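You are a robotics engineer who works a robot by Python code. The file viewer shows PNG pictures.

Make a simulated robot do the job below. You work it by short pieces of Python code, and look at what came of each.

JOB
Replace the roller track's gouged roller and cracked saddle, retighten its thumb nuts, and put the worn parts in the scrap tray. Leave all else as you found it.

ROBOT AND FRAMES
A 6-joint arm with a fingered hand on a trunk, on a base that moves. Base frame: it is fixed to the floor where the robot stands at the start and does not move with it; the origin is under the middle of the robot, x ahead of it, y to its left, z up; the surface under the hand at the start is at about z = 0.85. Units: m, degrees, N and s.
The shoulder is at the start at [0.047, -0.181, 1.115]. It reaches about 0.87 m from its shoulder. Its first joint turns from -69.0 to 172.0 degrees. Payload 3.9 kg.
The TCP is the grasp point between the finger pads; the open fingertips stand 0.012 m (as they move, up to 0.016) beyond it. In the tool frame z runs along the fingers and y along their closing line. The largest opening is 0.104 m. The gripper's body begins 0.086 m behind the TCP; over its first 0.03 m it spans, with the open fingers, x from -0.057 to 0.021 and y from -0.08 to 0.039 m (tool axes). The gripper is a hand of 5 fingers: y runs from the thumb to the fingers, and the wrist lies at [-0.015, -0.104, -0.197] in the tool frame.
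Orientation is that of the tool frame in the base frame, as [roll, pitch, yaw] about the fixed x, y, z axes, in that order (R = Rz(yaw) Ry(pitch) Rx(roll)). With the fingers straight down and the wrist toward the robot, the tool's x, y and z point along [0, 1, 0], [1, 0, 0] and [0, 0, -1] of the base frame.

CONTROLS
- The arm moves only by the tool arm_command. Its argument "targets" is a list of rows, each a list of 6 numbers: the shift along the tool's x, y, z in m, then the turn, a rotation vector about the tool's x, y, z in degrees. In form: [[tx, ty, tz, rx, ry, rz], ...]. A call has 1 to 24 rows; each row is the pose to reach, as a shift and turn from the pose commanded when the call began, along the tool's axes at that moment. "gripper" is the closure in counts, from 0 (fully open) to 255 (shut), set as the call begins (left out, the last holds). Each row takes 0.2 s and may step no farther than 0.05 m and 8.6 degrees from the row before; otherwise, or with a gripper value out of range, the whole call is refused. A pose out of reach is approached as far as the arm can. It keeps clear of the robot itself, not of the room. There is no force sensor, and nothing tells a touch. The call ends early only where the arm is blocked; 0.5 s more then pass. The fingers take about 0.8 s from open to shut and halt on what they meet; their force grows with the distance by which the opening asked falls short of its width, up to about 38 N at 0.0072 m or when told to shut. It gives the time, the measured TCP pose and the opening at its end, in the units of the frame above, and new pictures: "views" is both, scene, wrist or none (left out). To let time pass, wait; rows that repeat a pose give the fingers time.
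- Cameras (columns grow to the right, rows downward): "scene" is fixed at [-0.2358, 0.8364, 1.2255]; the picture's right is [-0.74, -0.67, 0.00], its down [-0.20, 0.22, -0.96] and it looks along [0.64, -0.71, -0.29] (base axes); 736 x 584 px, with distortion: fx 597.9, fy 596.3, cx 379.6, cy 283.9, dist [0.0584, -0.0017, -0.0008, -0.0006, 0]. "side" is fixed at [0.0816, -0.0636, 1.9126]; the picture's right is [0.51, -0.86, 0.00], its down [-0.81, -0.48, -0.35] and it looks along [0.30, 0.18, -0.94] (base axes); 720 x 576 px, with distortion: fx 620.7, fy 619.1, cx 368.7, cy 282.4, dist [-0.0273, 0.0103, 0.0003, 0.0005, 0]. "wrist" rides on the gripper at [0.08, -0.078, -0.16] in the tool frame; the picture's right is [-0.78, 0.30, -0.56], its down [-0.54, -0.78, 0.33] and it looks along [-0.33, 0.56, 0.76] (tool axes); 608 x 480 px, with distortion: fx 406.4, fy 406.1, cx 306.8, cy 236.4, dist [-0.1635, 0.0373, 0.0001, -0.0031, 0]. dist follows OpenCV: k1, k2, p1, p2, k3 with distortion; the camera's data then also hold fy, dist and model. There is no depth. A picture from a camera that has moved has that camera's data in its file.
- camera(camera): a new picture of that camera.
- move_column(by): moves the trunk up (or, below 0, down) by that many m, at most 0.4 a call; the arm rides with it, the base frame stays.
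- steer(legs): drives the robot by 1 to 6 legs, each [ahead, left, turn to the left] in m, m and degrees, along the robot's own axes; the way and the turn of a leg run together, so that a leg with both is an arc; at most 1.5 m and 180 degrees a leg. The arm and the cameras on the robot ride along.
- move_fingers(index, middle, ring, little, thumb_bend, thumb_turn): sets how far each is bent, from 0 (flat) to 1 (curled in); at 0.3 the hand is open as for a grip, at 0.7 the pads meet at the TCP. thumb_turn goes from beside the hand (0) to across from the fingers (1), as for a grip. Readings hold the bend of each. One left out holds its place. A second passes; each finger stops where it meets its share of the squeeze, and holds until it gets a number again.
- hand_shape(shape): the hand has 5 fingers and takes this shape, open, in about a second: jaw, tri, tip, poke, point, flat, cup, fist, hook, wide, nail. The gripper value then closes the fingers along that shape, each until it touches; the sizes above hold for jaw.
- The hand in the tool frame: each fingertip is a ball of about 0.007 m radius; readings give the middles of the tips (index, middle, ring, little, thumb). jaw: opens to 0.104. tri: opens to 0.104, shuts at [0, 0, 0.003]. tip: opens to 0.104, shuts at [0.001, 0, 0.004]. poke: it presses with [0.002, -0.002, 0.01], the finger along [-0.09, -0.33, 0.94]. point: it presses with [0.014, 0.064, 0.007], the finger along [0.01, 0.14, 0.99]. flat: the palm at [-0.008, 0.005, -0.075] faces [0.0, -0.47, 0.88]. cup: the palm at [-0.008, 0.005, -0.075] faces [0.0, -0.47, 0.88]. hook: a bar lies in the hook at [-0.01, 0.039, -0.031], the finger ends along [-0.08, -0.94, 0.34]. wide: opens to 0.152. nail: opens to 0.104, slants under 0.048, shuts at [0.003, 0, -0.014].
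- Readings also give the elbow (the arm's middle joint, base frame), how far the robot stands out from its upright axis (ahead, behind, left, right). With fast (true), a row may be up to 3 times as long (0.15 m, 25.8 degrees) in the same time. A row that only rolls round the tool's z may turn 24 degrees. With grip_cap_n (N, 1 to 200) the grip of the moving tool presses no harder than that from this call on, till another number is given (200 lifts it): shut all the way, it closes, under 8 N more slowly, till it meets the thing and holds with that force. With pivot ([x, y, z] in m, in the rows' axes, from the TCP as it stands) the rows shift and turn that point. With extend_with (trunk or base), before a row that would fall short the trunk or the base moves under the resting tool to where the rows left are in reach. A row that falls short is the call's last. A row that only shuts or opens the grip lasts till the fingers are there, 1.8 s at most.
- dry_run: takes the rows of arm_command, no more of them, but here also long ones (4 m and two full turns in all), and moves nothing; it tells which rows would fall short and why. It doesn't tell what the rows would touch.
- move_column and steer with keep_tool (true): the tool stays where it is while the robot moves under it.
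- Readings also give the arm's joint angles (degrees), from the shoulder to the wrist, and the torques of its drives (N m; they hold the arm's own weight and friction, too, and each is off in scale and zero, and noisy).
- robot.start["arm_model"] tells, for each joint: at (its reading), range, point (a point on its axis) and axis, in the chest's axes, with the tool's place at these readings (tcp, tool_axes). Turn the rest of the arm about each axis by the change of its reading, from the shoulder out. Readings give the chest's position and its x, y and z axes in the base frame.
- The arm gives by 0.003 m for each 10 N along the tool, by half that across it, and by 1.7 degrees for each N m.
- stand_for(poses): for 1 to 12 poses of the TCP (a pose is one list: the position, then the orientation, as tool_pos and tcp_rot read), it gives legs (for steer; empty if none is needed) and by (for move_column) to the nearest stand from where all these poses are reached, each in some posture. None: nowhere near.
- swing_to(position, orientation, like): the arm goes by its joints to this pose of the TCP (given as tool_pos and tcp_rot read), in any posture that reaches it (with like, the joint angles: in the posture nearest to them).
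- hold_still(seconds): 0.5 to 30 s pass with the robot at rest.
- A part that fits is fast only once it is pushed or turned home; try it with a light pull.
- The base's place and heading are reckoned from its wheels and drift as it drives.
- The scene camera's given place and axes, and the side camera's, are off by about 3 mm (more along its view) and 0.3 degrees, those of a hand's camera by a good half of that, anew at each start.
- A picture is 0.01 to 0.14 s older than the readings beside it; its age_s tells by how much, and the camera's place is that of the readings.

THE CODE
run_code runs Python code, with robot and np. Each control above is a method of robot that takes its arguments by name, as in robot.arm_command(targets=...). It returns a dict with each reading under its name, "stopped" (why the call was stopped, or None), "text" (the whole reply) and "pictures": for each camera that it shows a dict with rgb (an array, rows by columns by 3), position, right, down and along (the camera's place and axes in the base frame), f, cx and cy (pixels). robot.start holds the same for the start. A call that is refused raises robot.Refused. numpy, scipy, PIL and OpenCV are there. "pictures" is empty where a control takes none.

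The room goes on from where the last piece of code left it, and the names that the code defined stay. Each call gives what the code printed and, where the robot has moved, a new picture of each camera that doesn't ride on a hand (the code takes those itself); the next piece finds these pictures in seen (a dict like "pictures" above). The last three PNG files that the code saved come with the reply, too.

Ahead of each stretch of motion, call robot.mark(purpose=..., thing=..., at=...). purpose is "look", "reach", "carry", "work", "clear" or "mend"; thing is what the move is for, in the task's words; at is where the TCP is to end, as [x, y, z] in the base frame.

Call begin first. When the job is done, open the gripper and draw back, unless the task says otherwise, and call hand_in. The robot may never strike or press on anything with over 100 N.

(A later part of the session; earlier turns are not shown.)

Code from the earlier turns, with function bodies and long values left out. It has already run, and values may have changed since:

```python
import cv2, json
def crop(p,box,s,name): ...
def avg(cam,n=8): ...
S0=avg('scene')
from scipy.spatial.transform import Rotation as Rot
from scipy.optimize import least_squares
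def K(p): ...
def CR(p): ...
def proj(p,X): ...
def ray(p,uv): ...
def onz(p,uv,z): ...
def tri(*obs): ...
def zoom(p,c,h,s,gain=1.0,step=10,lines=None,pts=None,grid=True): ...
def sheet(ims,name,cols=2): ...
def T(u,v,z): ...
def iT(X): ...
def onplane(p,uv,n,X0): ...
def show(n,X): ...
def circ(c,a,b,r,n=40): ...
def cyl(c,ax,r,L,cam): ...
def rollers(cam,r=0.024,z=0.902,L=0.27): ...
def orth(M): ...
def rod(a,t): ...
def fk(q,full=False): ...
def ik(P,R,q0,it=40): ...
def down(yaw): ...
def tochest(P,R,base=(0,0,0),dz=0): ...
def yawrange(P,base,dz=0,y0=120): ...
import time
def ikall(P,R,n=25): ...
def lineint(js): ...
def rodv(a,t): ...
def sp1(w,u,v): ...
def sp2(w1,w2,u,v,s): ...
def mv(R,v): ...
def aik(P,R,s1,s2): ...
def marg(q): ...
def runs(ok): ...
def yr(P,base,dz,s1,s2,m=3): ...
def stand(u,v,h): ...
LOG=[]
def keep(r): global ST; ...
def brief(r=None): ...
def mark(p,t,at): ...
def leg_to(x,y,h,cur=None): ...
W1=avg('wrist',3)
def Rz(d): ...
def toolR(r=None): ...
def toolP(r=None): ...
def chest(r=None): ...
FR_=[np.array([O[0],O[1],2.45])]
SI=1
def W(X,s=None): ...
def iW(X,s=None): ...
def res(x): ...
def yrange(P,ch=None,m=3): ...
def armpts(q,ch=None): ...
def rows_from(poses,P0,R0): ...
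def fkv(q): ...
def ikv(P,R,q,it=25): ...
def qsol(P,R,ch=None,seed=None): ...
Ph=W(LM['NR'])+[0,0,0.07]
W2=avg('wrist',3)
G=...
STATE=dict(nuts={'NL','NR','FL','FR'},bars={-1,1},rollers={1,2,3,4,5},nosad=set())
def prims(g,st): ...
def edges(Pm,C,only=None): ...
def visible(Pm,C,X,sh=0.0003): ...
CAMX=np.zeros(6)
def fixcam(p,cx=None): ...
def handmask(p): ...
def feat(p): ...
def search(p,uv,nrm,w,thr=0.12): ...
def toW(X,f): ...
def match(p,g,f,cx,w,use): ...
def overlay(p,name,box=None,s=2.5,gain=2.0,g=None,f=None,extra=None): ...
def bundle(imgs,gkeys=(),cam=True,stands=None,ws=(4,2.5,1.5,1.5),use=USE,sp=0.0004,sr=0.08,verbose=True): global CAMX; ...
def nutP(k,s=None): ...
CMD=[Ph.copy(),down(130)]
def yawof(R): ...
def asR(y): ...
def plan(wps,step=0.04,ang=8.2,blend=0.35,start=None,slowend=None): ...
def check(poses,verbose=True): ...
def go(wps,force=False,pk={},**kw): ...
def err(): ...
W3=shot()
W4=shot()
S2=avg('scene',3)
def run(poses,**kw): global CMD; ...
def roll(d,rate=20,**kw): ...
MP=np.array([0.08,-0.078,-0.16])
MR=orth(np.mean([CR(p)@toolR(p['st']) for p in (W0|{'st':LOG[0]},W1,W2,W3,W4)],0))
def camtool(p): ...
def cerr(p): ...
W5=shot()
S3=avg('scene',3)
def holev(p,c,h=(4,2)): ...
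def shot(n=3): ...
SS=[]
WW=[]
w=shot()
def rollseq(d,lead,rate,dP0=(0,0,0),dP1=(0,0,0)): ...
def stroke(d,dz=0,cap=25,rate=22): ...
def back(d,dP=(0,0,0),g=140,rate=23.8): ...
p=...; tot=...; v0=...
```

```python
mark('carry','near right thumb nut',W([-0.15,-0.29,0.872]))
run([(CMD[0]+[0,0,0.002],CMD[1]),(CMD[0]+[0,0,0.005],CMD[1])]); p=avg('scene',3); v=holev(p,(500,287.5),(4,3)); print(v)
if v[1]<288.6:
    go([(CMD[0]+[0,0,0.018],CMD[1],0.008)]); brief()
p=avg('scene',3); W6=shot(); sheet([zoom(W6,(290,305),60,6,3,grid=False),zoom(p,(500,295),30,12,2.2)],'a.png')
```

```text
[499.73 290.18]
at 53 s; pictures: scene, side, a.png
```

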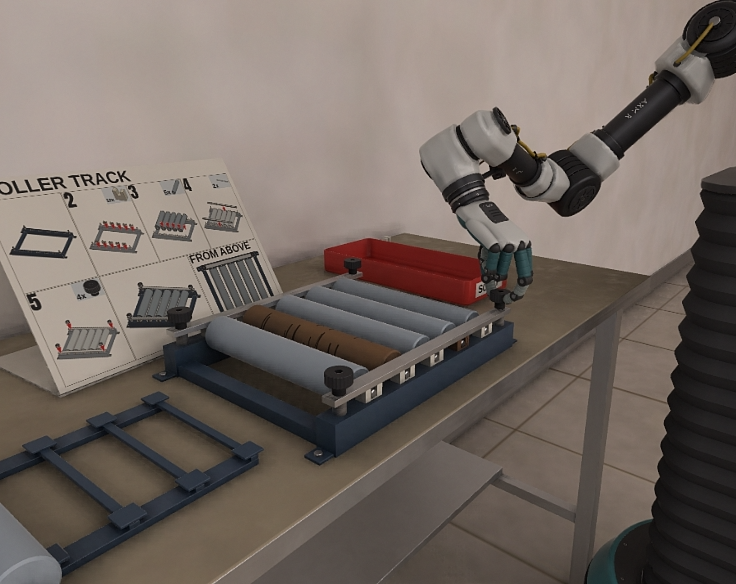

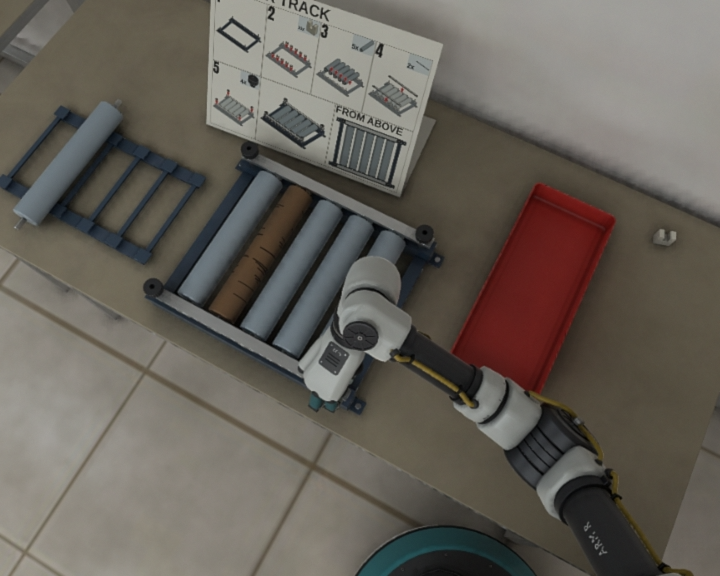

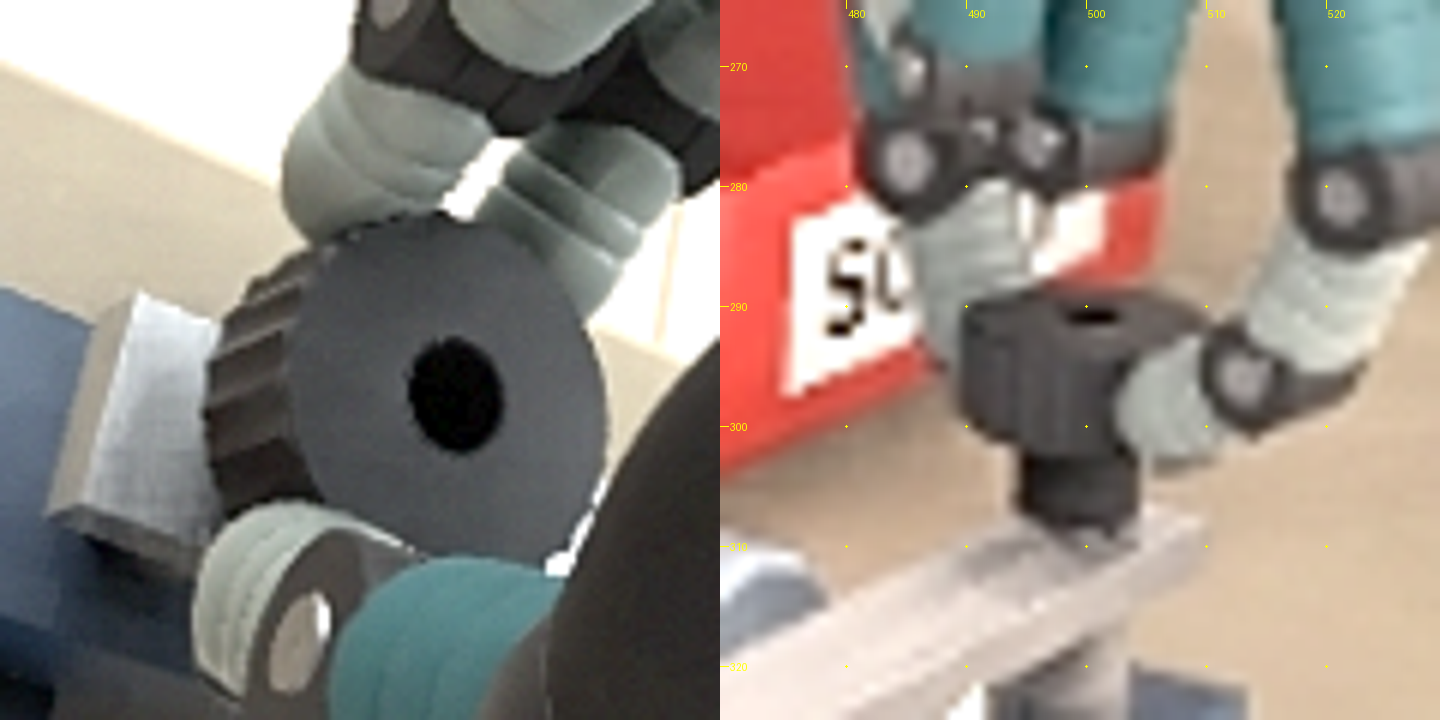

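```python
def holev(p,c,h=(4,4)):
    a=p['rgb'].astype(float).mean(2); x0,y0=int(round(c[0])),int(round(c[1])); b=cv2.blur(a,(3,1))[y0-h[1]:y0+h[1]+1,x0-h[0]:x0+h[0]+1]
    j,i=np.unravel_index(b.argmin(),b.shape); x0+=i-h[0]; y0+=j-h[1]; s=a[y0-1:y0+2,x0-4:x0+5]
    w=np.clip(np.median(a[y0+2,x0-3:x0+4])*0.9-s,0,None); yy,xx=np.mgrid[-1:2,-4:5]
    return np.round([x0+(w*xx).sum()/w.sum(),y0+(w*yy).sum()/w.sum()],2)
print([holev(q,(500,292))[1] for q in [S0,S2,S3]+SS+[p]])
mark('work','near right thumb nut',CMD[0])
v0=holev(p,(500,291))[1]
for i in range(5):
    back(-165,(0,0,-0.0055 if i==0 else -0.0014)); p=avg('scene',3); va=holev(p,(500,v0))[1]; WW.append(shot())
    stroke(165,0.002); tot+=165; p=avg('scene',3); vb=holev(p,(500,va-0.4))[1]; WW.append(shot())
    print(tot,ST['clock'],va,vb,ST['grip_width'],ST['joint torques'],CMD[0][2]); 
    if va-vb>0.8 or va-v0>0.4: break
    v0=vb
sheet([zoom(WW[-1],(300,305),50,6,3,grid=False),zoom(p,(500,295),30,10,2.2)],'a.png')
```

```text
[np.float64(292.66), np.float64(292.6), np.float64(292.36), np.float64(292.38), np.float64(291.98), np.float64(292.0), np.float64(291.68), np.float64(290.72)]
1155 58.4 290.74 290.58 0.0203 [12.32, 5.2, -0.63, 6.8, 0.04, 1.23, 0.05] 0.9435173242340648
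1320 64.2 290.51 289.12 0.0208 [10.63, 4.38, -0.72, 6.0, 0.28, 0.91, 0.11] 0.9441173242340648
at 64 s; pictures: scene, side, a.png
```

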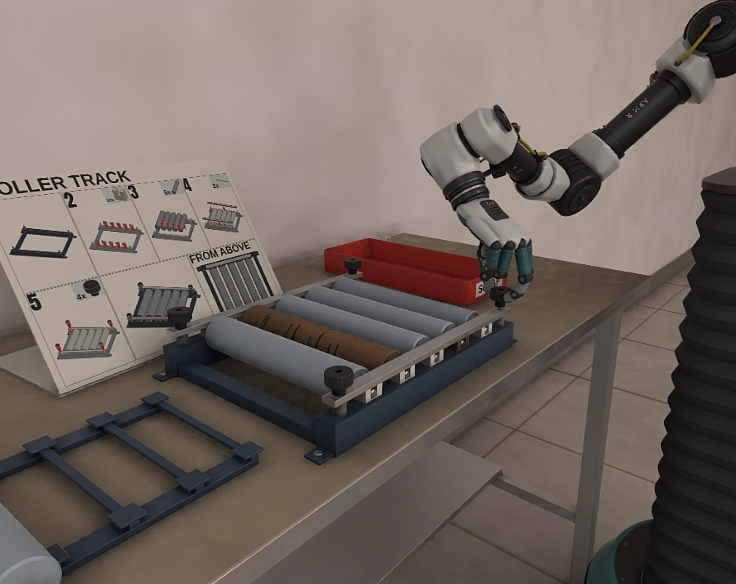

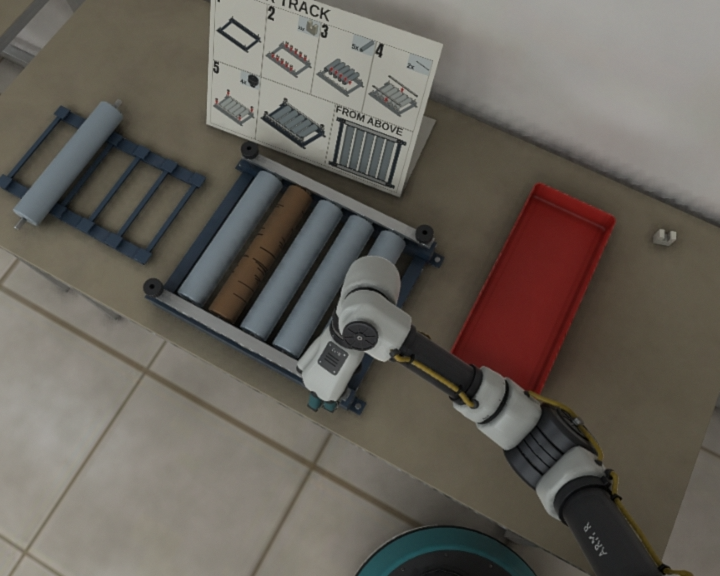

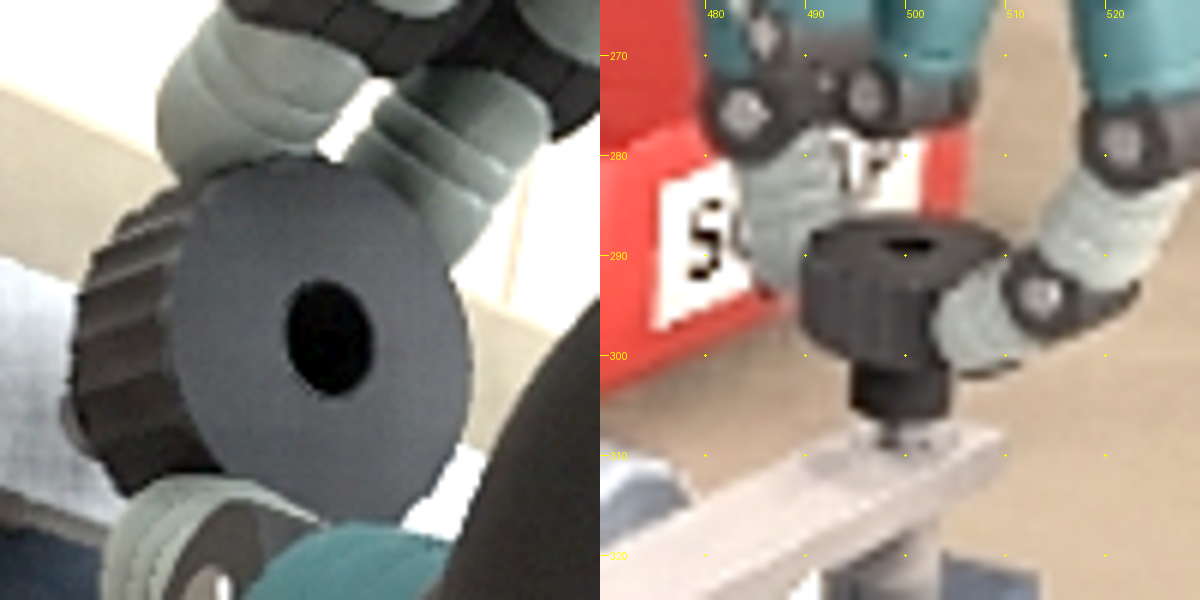

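```python
mark('carry','near right thumb nut',W([-0.15,-0.29,0.872]))
go([(CMD[0]+[0,0,0.02],CMD[1],0.007)]); brief(); print(ST['fingertips'])
STATE['nuts'].discard('NR')
p=avg('scene',6); W6=shot(); sheet([zoom(W6,(280,315),70,5,3,grid=False),zoom(p,(500,293),30,12,2.2)],'a.png'); S4=p
```

```text
rows 5 min margin 9.1 at 4 max dq 1.0 lowest elbow [-0.1141 -0.4807  1.075 ]
t 65.7 stop None pos [0.2058, 0.0774, 0.9649] rot [179.7, 0.1, -94.9] w 0.0207 
  q [25.5, 35.2, 0.0, 92.3, 73.9, -105.8, -65.9] tq [9.54, 6.23, -0.49, 5.31, -0.12, 0.35, 0.17] base [-0.0959, -0.3946, 93.4] chest [-0.0881, -0.4241, 1.3129]
[[0.0086, 0.0159, 0.0043], [-0.0081, 0.0184, 0.0033], [-0.026, -0.0042, -0.0649], [-0.0364, -0.0062, -0.0699], [-0.001, -0.0193, 0.0021]]
at 66 s; pictures: scene, side, a.png
```

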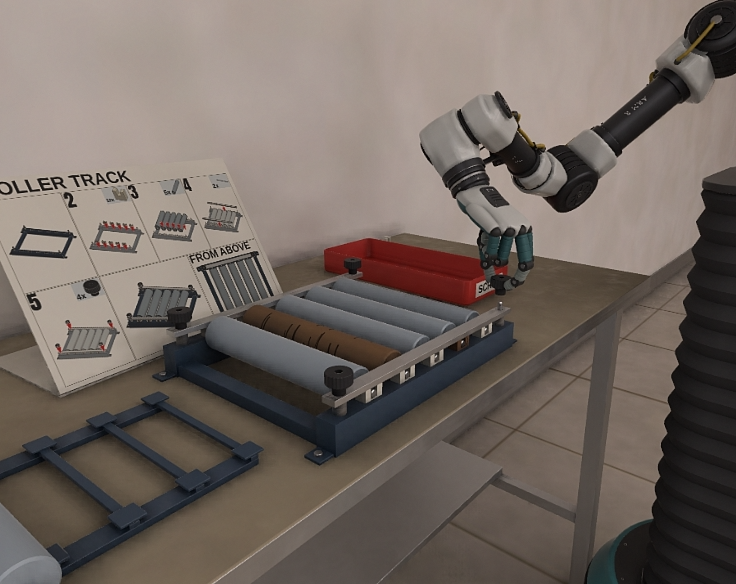

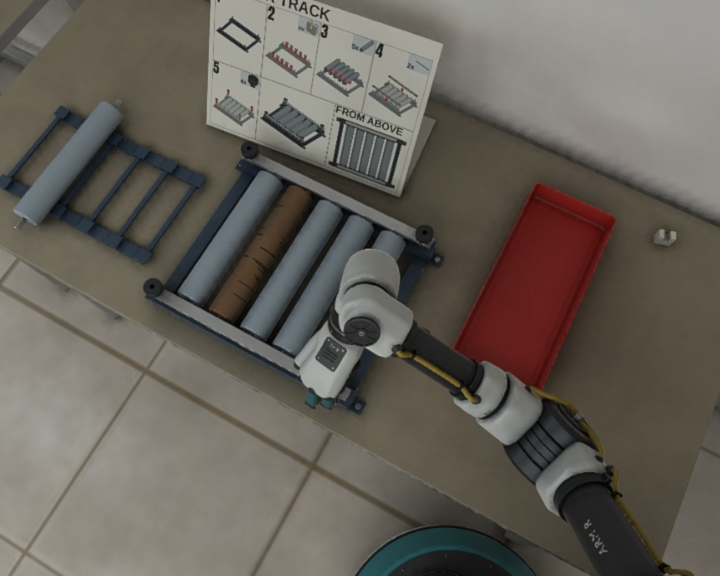

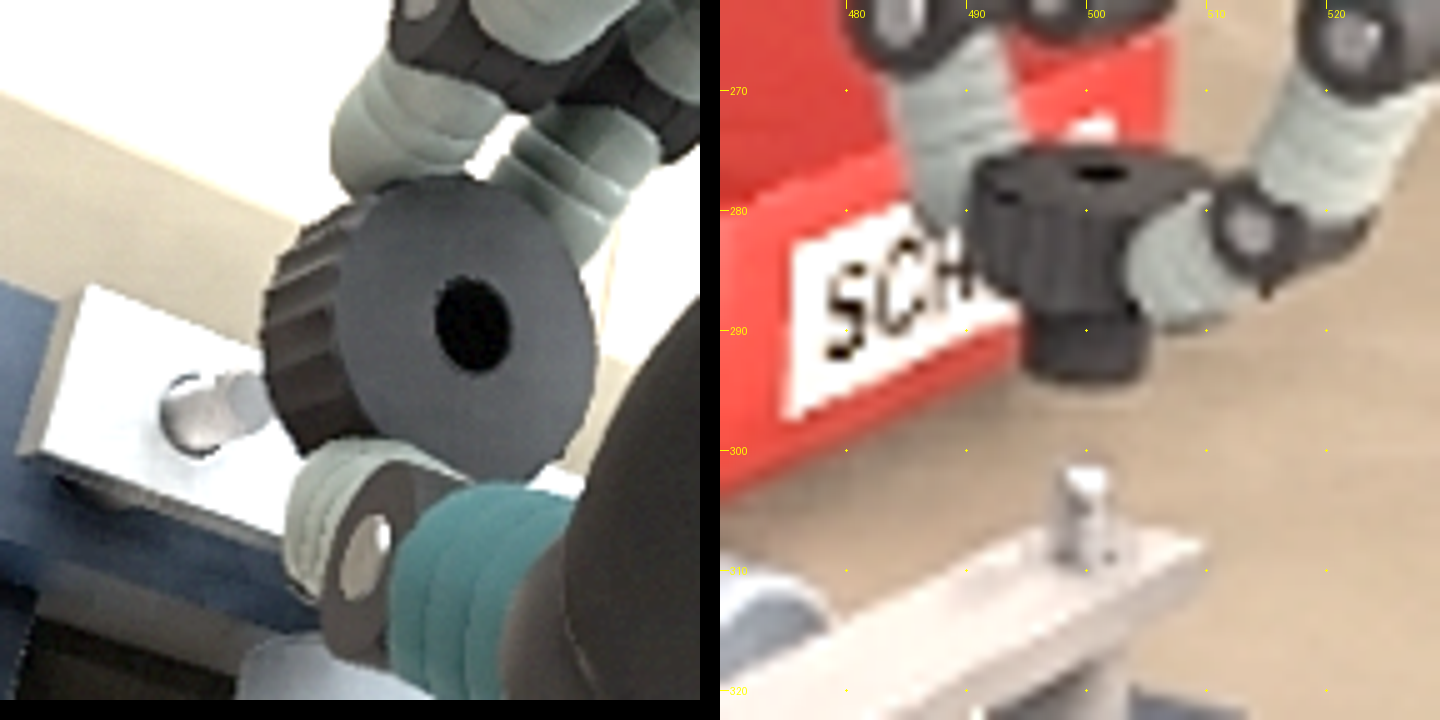

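```python
def ascmd(p):
    q={k:v for k,v in p.items() if k!='d'}; P,R=p['cmd']; q['position']=P+R@MP; q['right'],q['down'],q['along']=MR@R.T; return q
W2['cmd']=[Ph,down(130)]; W3['cmd']=[np.array([0.2061,0.0767,0.964]),down(100)]
for p in WW: p['state']['nuts']={'NL','FL','FR'}
IM=[ascmd(p) for p in [W2,W3]+WW[0:8:2]+[W6]]
t=time.time(); bundle(IM+[W1],gkeys=['z0'],sp=0.0007,sr=0.15,ws=(3,1.5,1.5)); print(time.time()-t)
IM2=[{k:v for k,v in p.items() if k!='d'} for p in [W2,W3]+WW[0:8:2]+[W6]]
sv=(dict(G),CAMX.copy(),FR_[1].copy())
bundle(IM2+[W1],gkeys=['z0'],sp=0.0007,sr=0.15,ws=(3,1.5,1.5))
G.update(sv[0]); CAMX=sv[1]; FR_[1]=sv[2]
overlay(W6,'a.png',(0,0,608,480),2.2)
```

```text
{'z0': (np.float64(0.8479), np.float64(0.0019))}
cam mm/deg [-1.0231  0.4006 -1.1041] [-0.0167  0.1889 -0.0877] +- [1.1004 0.7966 1.4295]
stand 1 [0.3476 0.2643 3.5068] +- [0.0007 0.0006 0.185 ]
  n 817 med 0.22 [-1.  -0.2 -0.6] [-0.03  0.09 -0.17]
  n 671 med 0.23 [-0.3 -0.4  0.2] [-0.02 -0.09 -0.02]
  n 557 med 0.26 [-0.  -0.2 -0.3] [0.07 0.12 0.23]
  n 549 med 0.25 [-0.   0.3 -0.3] [-0.11  0.05  0.27]
  n 552 med 0.26 [ 0.5 -0.2  0.8] [-0.09 -0.17 -0.04]
  n 556 med 0.25 [ 0.7 -0.  -0.1] [ 0.08  0.   -0.11]
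  n 104 med 0.34 [0.1 0.3 0.3] [ 0.07  0.03 -0.14]
  n 981 med 0.21 [ 0.   0.4 -0.2] [ 0.02  0.1  -0.08]
16.972985982894897
{'z0': (np.float64(0.8482), np.float64(0.0019))}
cam mm/deg [-1.3323  0.027  -1.0285] [-0.0092  0.1707 -0.0801] +- [1.1011 0.7958 1.428 ]
stand 1 [0.3473 0.2644 3.4476] +- [0.0007 0.0006 0.1849]
  n 820 med 0.22 [-0.2  0.2 -0.7] [-0.05  0.08 -0.01]
  n 671 med 0.23 [-0.4 -0.1 -0. ] [0.02 0.07 0.1 ]
  n 557 med 0.26 [ 0.7 -0.2  0.6] [-0.04 -0.08 -0.06]
  n 549 med 0.26 [-1.1 -0.2  0.4] [ 0.09 -0.01  0.  ]
  n 555 med 0.27 [ 0.  -0.4  0.3] [-0.05 -0.07  0.04]
  n 555 med 0.25 [ 0.4  0.3 -0.4] [-0.04 -0.07  0.01]
  n 103 med 0.26 [0.3 0.  0.2] [ 0.08  0.06 -0.09]
  n 979 med 0.2 [ 0.   0.3 -0.5] [-0.01  0.15 -0.04]
at 66 s; pictures: a.png
```

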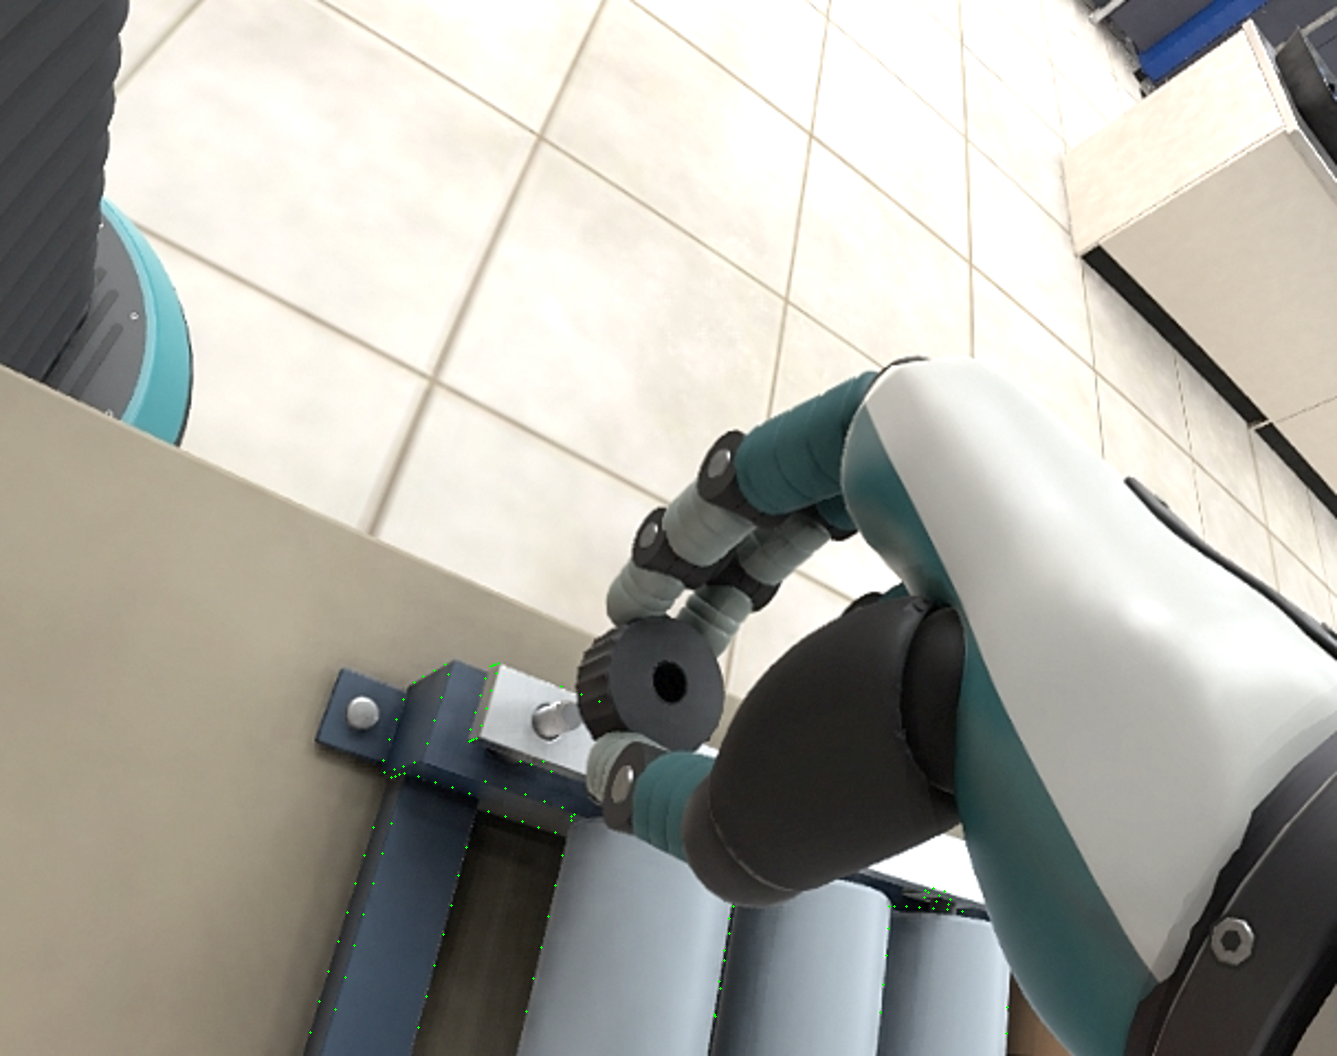

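```python
G['z0']=0.850
bundle(IM+[W1],sp=0.0007,sr=0.15,ws=(3,1.5))
def toolcam(p):
    q=dict(p); feat(p); q['feat']=p['feat']; q['position']=MP.copy(); q['right'],q['down'],q['along']=MR; return fixcam(q)
def nutpts(x,C):
    # x: top centre (3) and tilt (2) in the tool frame
    R=Rot.from_rotvec([x[3],x[4],0]).as_matrix(); c=x[:3]; t=np.linspace(0,2*np.pi,72,endpoint=False)[:,None]
    e=np.cos(t)*R[:,0]+np.sin(t)*R[:,1]; tg=-np.sin(t)*R[:,0]+np.cos(t)*R[:,1]
    X=np.vstack([c+NR_[0]*e,c+NR_[1]*e,c+NR_[2]*e+NR_[3]*R[:,2]]); vis=np.r_[np.ones(144,bool),(e@(C-c))>0.02]
    return X,np.vstack([tg]*3),vis,R
NR_=[0.0152,0.0045,0.0156,0.0125]
def fitnut(p,x0=(0,0,-0.004,0,0),show=True,held=True,ws=(6,3,2,1.5)):
    q=toolcam(p); x=np.array(x0,float); C=q['position']
    a=p['rgb'].astype(float).mean(2); u=proj(q,x[:3]); b=cv2.GaussianBlur(a,(0,0),3); x0_,y0_=int(u[0])-14,int(u[1])-14
    sub=b[y0_:y0_+29,x0_:x0_+29]; j,i=np.unravel_index(sub.argmin(),sub.shape); d=ray(q,(x0_+i,y0_+j)); x[:3]=C+d*(x[2]-C[2])/d[2]; xs=x.copy()
    th=proj(q,np.array(p['st']['fingertips'][4]))
    for w in ws:
        X,Tn,vis,R=nutpts(x,C); uv=proj(q,X)
        if held: vis&=~((uv[:,1]>th[1]-19+0.28*np.clip(uv[:,0]-th[0],0,None)))
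        idx=np.where(vis)[0]; t=proj(q,X[idx]+1e-4*Tn[idx])-uv[idx]; t/=np.linalg.norm(t,axis=1,keepdims=True); nr=np.stack([-t[:,1],t[:,0]],1)
        off,ok=search(q,uv[idx],nr,w,0.1); idx=idx[ok]; m=(uv[vis]+off[:,None]*nr)[ok]; nr=nr[ok]
        f=lambda x:np.r_[((proj(q,nutpts(x,C)[0][idx])-m)*nr).sum(1),(x[2]-xs[2])/0.002]
        s=least_squares(f,x,loss='cauchy',f_scale=0.5,x_scale=[1e-3]*3+[.03]*2); x=s.x
    X,Tn,vis,R=nutpts(x,C); im=None
    if show:
        c=proj(q,x[:3]); im=zoom(q,(c[0]-6,c[1]),48,6,3,grid=False,pts=None,lines=[np.r_[X[:72],X[:1]],np.r_[X[72:144],X[72:73]]]+[X[k:k+2] for k in range(144,215) if vis[k] and vis[k+1]])
    return x,R,im,np.median(np.abs(s.fun))
ims=[]
for p,h in [(W4,1),(W5,1),(WW[0],0),(WW[2],0),(WW[-2],0),(W6,1)]:
    x,R,im,e=fitnut(p,held=h); ims.append(im); print((x[:3]*1e3).round(1),np.degrees(x[3:]).round(1),round(e,2))
sheet(ims,'a.png',3)
print(nutP('NR'),WW[0]['cmd'][1].T@(nutP('NR')+[0,0,0.0006]-WW[0]['cmd'][0]))
```

```text
{}
cam mm/deg [ 0.1453 -0.319  -2.5354] [-0.01    0.1872 -0.0826] +- [0.3929 0.5073 0.3409]
stand 1 [0.3478 0.2644 3.5075] +- [0.0007 0.0006 0.1849]
  n 806 med 0.22 [-1.  -0.2 -0.6] [-0.03  0.09 -0.17]
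  n 672 med 0.23 [-0.3 -0.5  0.1] [-0.01 -0.1  -0.02]
  n 558 med 0.26 [-0.  -0.3 -0.4] [0.07 0.11 0.23]
  n 549 med 0.25 [ 0.   0.3 -0.3] [-0.1   0.05  0.27]
  n 552 med 0.26 [ 0.5 -0.2  0.8] [-0.09 -0.17 -0.03]
  n 561 med 0.27 [ 0.7 -0.  -0.1] [ 0.09 -0.   -0.1 ]
  n 103 med 0.29 [0.1 0.2 0.4] [ 0.05  0.04 -0.15]
  n 979 med 0.2 [ 0.   0.4 -0.3] [ 0.01  0.11 -0.09]
[ 0.  -0.5 -8.1] [1.4 1.9] 0.28
[ 0.3 -0.7 -7. ] [1.1 1. ] 0.21
[ 0.3 -0.3 -7.4] [1.2 1.9] 0.28
[ 1.1  0.5 -8.9] [1.5 1.5] 0.25
[ 0.8 -0.1 -5.5] [1.1 1.9] 0.22
[-1.   0.  -4.9] [2.9 1.4] 0.21
[0.2064 0.0768 0.9408] [-0.0004  0.0011 -0.0056]
at 66 s; pictures: a.png
```

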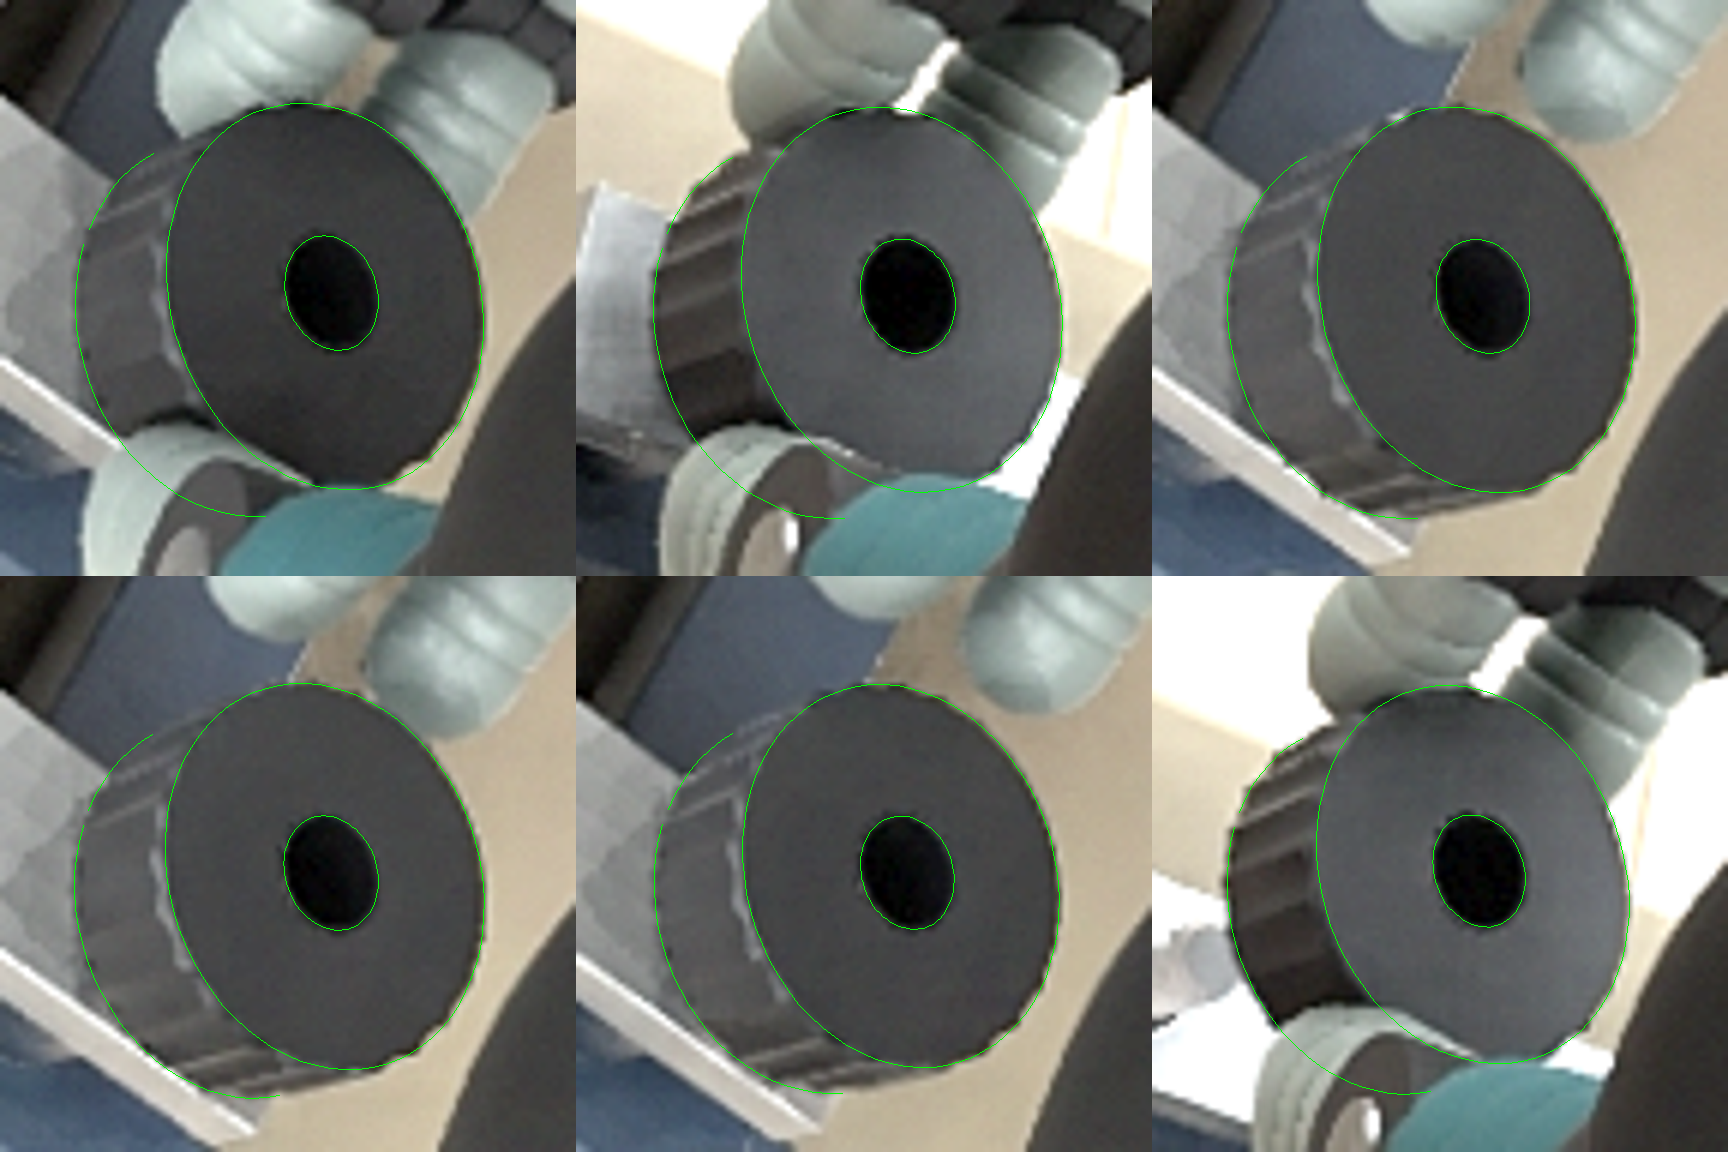

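```python
PARK={'NR':[-0.155,-0.28],'FR':[-0.085,-0.28]}
def bench(uv,z): return W([uv[0],uv[1],G['z0']+z])
zt=0.0263-0.003-0.0005
mark('carry','near right thumb nut',bench(PARK['NR'],zt))
go([(bench([-0.155,-0.255],0.108),235),(bench(PARK['NR'],zt+0.012),190),(bench(PARK['NR'],zt),190,0.008)]); brief()
p=avg('scene',3); w=shot(); x,R,im,e=fitnut(w); print(x[:3]*1e3,np.degrees(x[3:]))
c=proj(S0,T(*PARK['NR'],0.865)); sheet([im,zoom(p,c,30,10,2.2)],'a.png')
```

```text
rows 13 min margin 12.0 at 0 max dq 13.0 lowest elbow [-0.1032 -0.694   1.055 ]
t 68.7 stop None pos [0.2121, -0.024, 0.8739] rot [179.6, 0.1, -170.1] w 0.0207 
  q [-21.9, 36.9, 0.0, 123.9, 24.6, -59.5, 15.1] tq [2.82, 4.92, -0.53, 5.34, -0.81, 0.58, 0.15] base [-0.0959, -0.3946, 93.4] chest [-0.0884, -0.4249, 1.3122]
[-0.5683 -0.2818 -4.7089] [2.9177 1.2962]
at 69 s; pictures: scene, side, a.png
```

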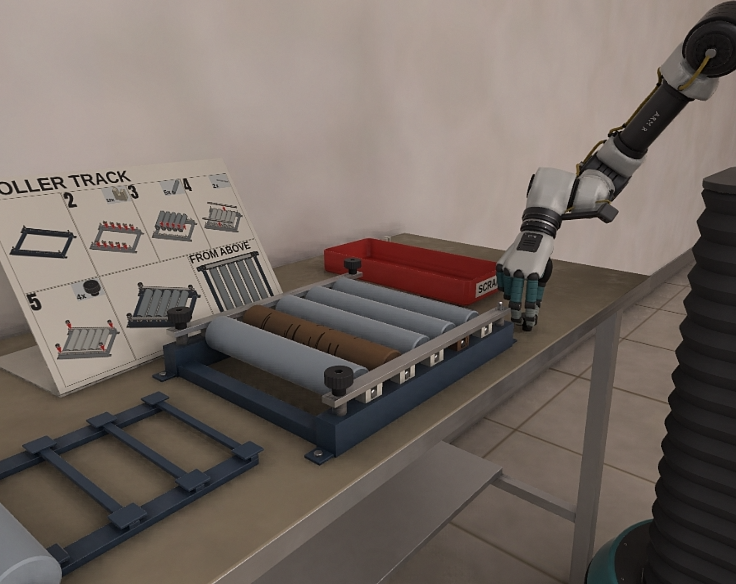

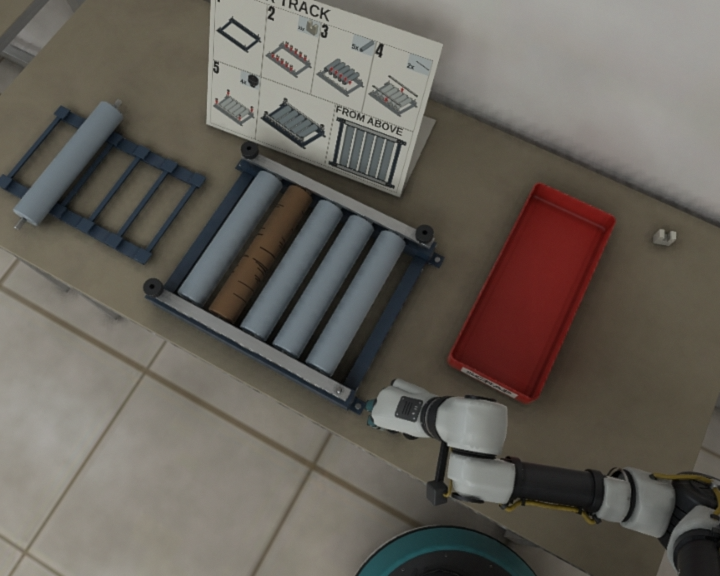

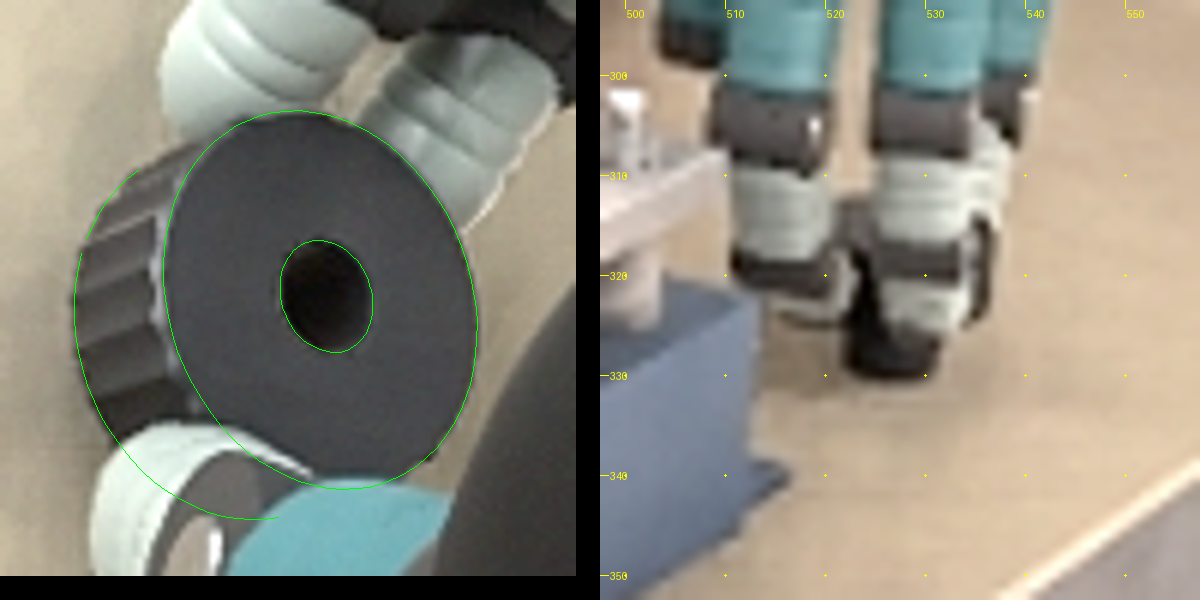

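```python
Pf=nutP('FR')
mark('clear','near right thumb nut',CMD[0]+[0,0,0.04])
ps=[(CMD[0]+[0,0,0.0002],CMD[1]),(CMD[0]+[0,0,0.0005],CMD[1])]
ps+=plan([(CMD[0]+[0,0,0.04],190,0.03),(bench([-0.10,-0.24],0.115),180),(Pf+[-0.02,0,0.035],85),(Pf+[0,0,0.022],62)])
print(check(ps)); 
print(np.array([iW(armpts(q)['elbow']) for q in qsol(Pf,np.array([down(y) for y in range(60,215,30)]))]))
```

```text
rows 22 min margin 15.9 at 4 max dq 11.0 lowest elbow [-0.1031 -0.694   1.0546]
15.949200579111533
[[-0.1335 -0.3743  1.1685]
 [-0.1081 -0.4529  1.1015]
 [-0.0704 -0.5163  1.0974]
 [-0.035  -0.5538  1.1244]
 [-0.0225 -0.5408  1.1491]
 [    nan     nan     nan]]
at 69 s; pictures: none, as the robot has not moved
```

```python
def release(thing,g=140,up=0.035):
    mark('clear',thing,CMD[0]+[0,0,up])
    ps=[(CMD[0]+[0,0,0.0002],CMD[1]),(CMD[0]+[0,0,0.0005],CMD[1]),(CMD[0]+[0,0,0.3*up],CMD[1]),(CMD[0]+[0,0,up],CMD[1])]
    return run(ps,gripper=g)
release('near right thumb nut'); WP={'NR':shot()}
mark('reach','far right thumb nut',Pf)
go([(bench([-0.10,-0.24],0.115),178),(Pf+[-0.02,0,0.035],85),(Pf+[0,0,0.022],60)]); brief()
W7=shot(); q=ascmd(W7); IM.append(q); bundle([q],cam=False,stands=[],sp=0.001,sr=0.15,ws=(3,1.5))
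x,R,im,e=fitnut(W7,x0=CMD[1].T@(Pf-CMD[0]).tolist()+[0,0] if False else list(CMD[1].T@(Pf-CMD[0]))+[0,0],held=False); print(x[:3]*1e3,np.degrees(x[3:]),CMD[1].T@(Pf-CMD[0]))
overlay(W7,'a.png',(0,0,608,480),2.2)
```

```text
rows 18 min margin 15.8 at 0 max dq 11.0 lowest elbow [-0.0898 -0.531   1.0719]
t 76.9 stop None pos [0.5112, 0.0943, 0.9615] rot [-180.0, -0.1, 60.1] w 0.0474 
  q [50.4, 31.2, 0.0, 35.6, -17.5, -95.0, 96.8] tq [12.06, 5.52, -0.35, 6.06, -1.07, -0.05, 0.22] base [-0.0959, -0.3946, 93.4] chest [-0.088, -0.4237, 1.3124]
{}
cam mm/deg [ 0.1453 -0.319  -2.5354] [-0.01    0.1872 -0.0826] +- [2. 2. 2.]
  n 251 med 0.47 [-0.5 -1.1 -0.1] [ 0.05 -0.07 -0.14]
[-0.5409 -1.5807 20.0537] [1.6318 1.5136] [0.    0.    0.022]
at 77 s; pictures: scene, side, a.png
```

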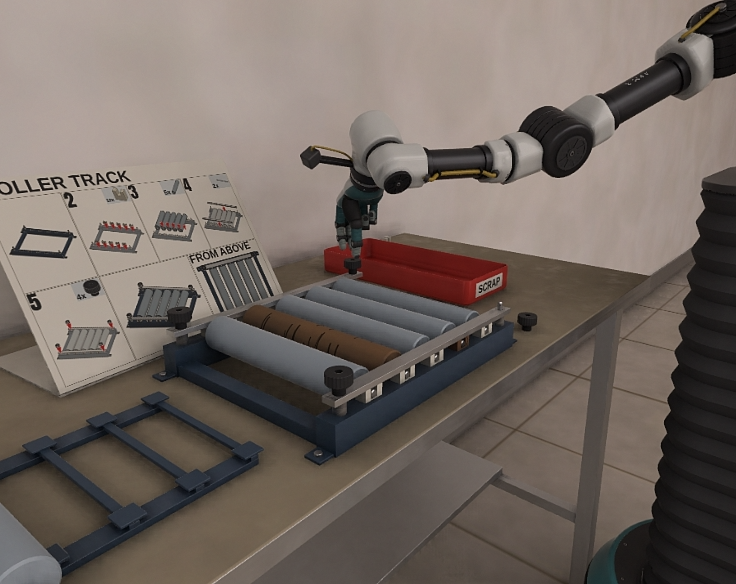

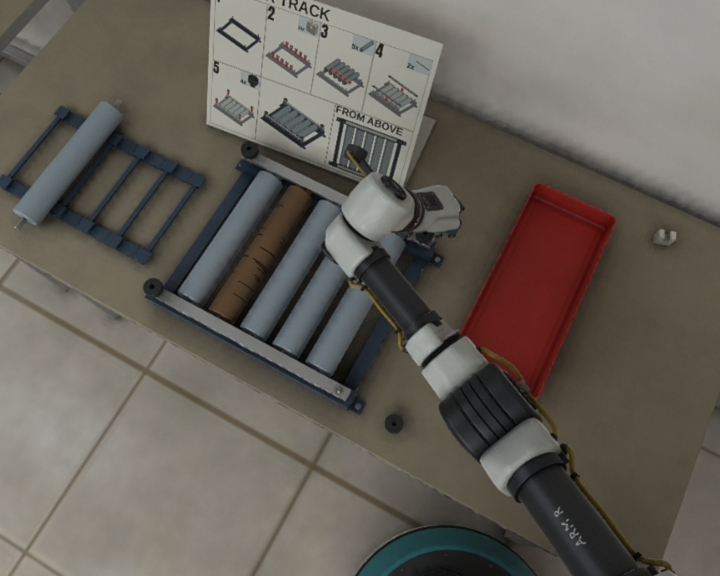

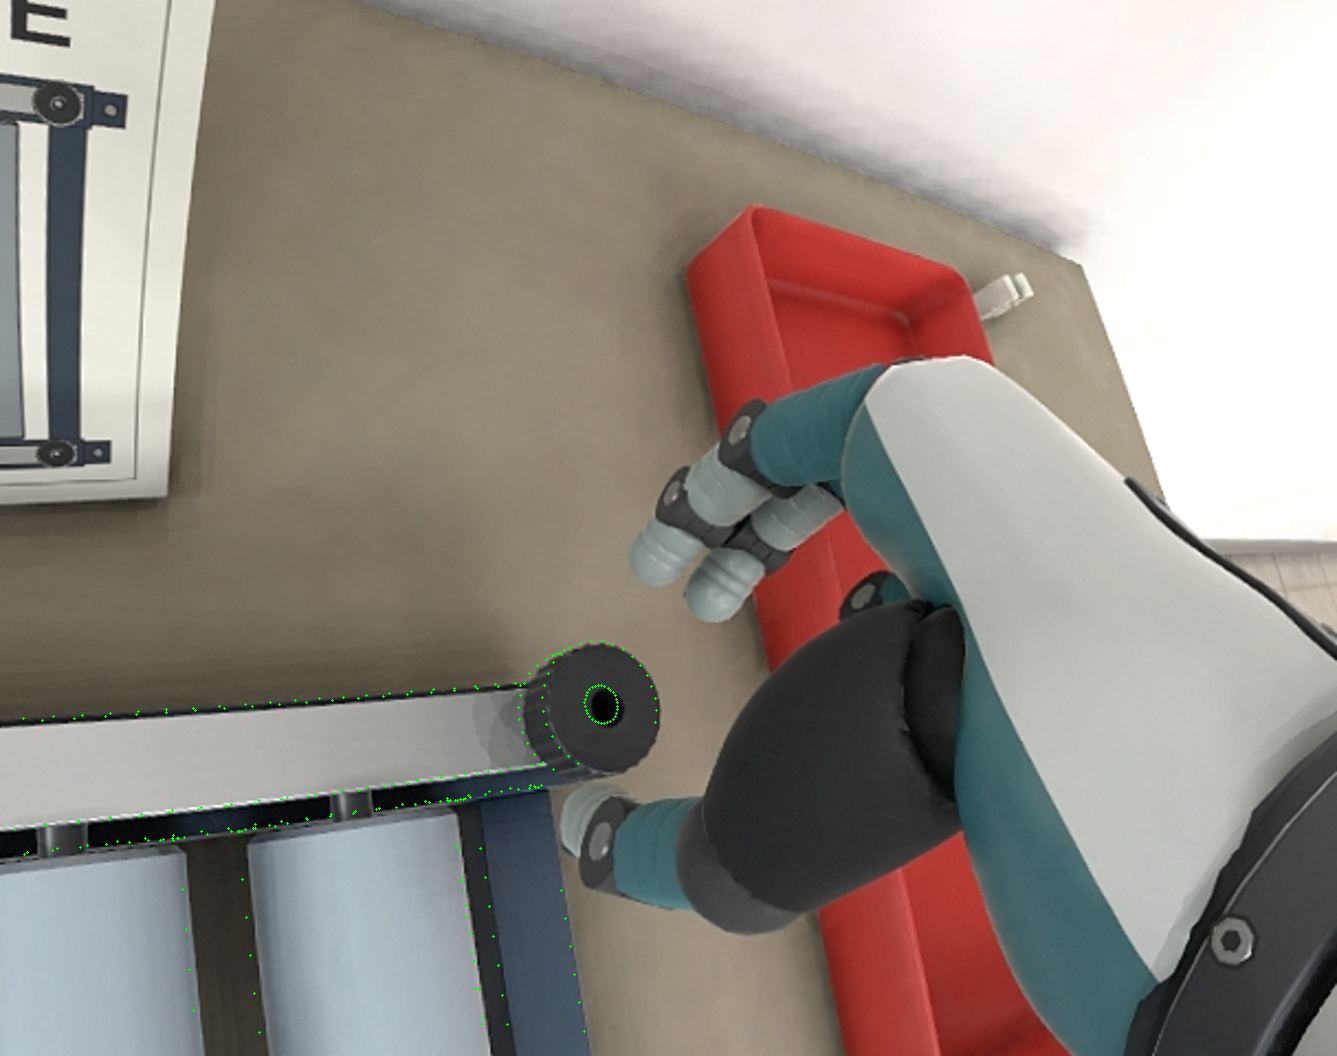

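```python
NR_=[0.01537,0.00455,0.01577,0.0122]
def nutseen(p,ztop,held=False):
    P,R=p['cmd']; zt=P[2]-ztop
    x,Rn,im,e=fitnut(p,x0=list(p.get('guess',(0,0)))+[zt,0,0],held=held); C=toolcam(p)['position']; d=x[:3]-C; X=C+d*(zt-C[2])/d[2]
    return P+R@X,X,x,im
Pw,X,x,im=nutseen(W7,Pf[2]); print(Pw,Pf,X*1e3,x[:3]*1e3)
for p,dz in ((WW[0],0.0006),(WW[2],0.00115),(WW[4],0.0017)): print(nutseen(p,Pf[2]+dz)[0])
def unscrew(k,P,y0,y1,ntest,pix,nmax=11):
    d=y1-y0; pitch=0.00125*d/360; name=NAMES[k]
    go([(P+[0,0,-0.003],y0,0.012)]); mark('work',name,CMD[0]); tot=0; hv=holev(avg('scene',3),pix); print('start',hv)
    for i in range(nmax):
        test=i+1>=ntest
        stroke(d,0.0025 if test else pitch,cap=38 if i==0 else 22); tot+=d
        assert not ST['stopped']
        w=shot(); p=avg('scene',3); hv2=holev(p,hv); x=fitnut(w,show=False)[0]
        print(tot,ST['clock'],hv2,ST['grip_width'],ST['joint torques'],(x[:3]*1e3).round(1),np.degrees(x[3:]).round(1))
        if test: return w,p
        hv=hv2; back(-d)
NAMES={'NR':'near right thumb nut','FR':'far right thumb nut','NL':'near left thumb nut','FL':'far left thumb nut'}
w,p=unscrew('FR',Pw,58,206,8,(352,259))
sheet([zoom(w,(280,315),70,5,3,grid=False),zoom(p,(352,262),25,14,2.2)],'a.png')
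```

```text
[0.5096 0.0947 0.9408] [0.5109 0.0955 0.9408] [-1.3739 -0.7424 22.    ] [-1.0727 -1.0294 21.3259]
[0.206  0.0765 0.9414]
[0.2072 0.077  0.9419]
[0.2065 0.0767 0.9425]
rows 4 min margin 20.1 at 3 max dq 5.0 lowest elbow [-0.1296 -0.3789  1.1628]
start [350.91 263.21]
148 81.2 [349.92 267.01] 0.018 [10.02, 11.55, -0.34, 5.71, -0.91, 2.08, -0.09] [-4.2 -0.6 -2.4] [0.2 1.6]
296 87.1 [349.7  268.93] 0.0232 [9.68, 9.67, -0.47, 5.64, -0.32, 0.87, 0.07] [ 0.6 -0.2 -3.9] [1.5 1.8]
444 93.1 [350.9  271.84] 0.0232 [9.81, 8.72, -0.23, 6.07, 0.05, 0.43, 0.19] [ 0.3 -0.8 -3.7] [1.2 1.3]
592 98.9 [350.96 271.81] 0.0235 [10.64, 9.3, -0.72, 6.3, -0.09, 1.02, 0.11] [ 0.   1.  -3.3] [1.7 1. ]
740 104.7 [349.96 267.78] 0.021 [9.99, 10.41, -0.56, 6.01, -0.54, 1.53, 0.02] [-1.4  0.1 -3.3] [1.5 1.5]
888 111.0 [349.16 266.95] 0.0236 [9.48, 8.4, -1.1, 5.8, -0.05, 0.36, 0.19] [-0.  -1.  -3.6] [1.6 1.5]
1036 117.3 [348.73 266.05] 0.0227 [9.99, 8.27, -0.48, 6.41, 0.02, 0.94, 0.13] [ 0.3 -0.  -3.4] [1.7 1.4]
1184 123.1 [348.05 265.94] 0.022 [10.83, 10.22, -0.78, 7.04, -0.01, 0.66, 0.19] [ 0.9 -0.1 -3.2] [1.9 1.2]
at 123 s; pictures: scene, side, a.png
```

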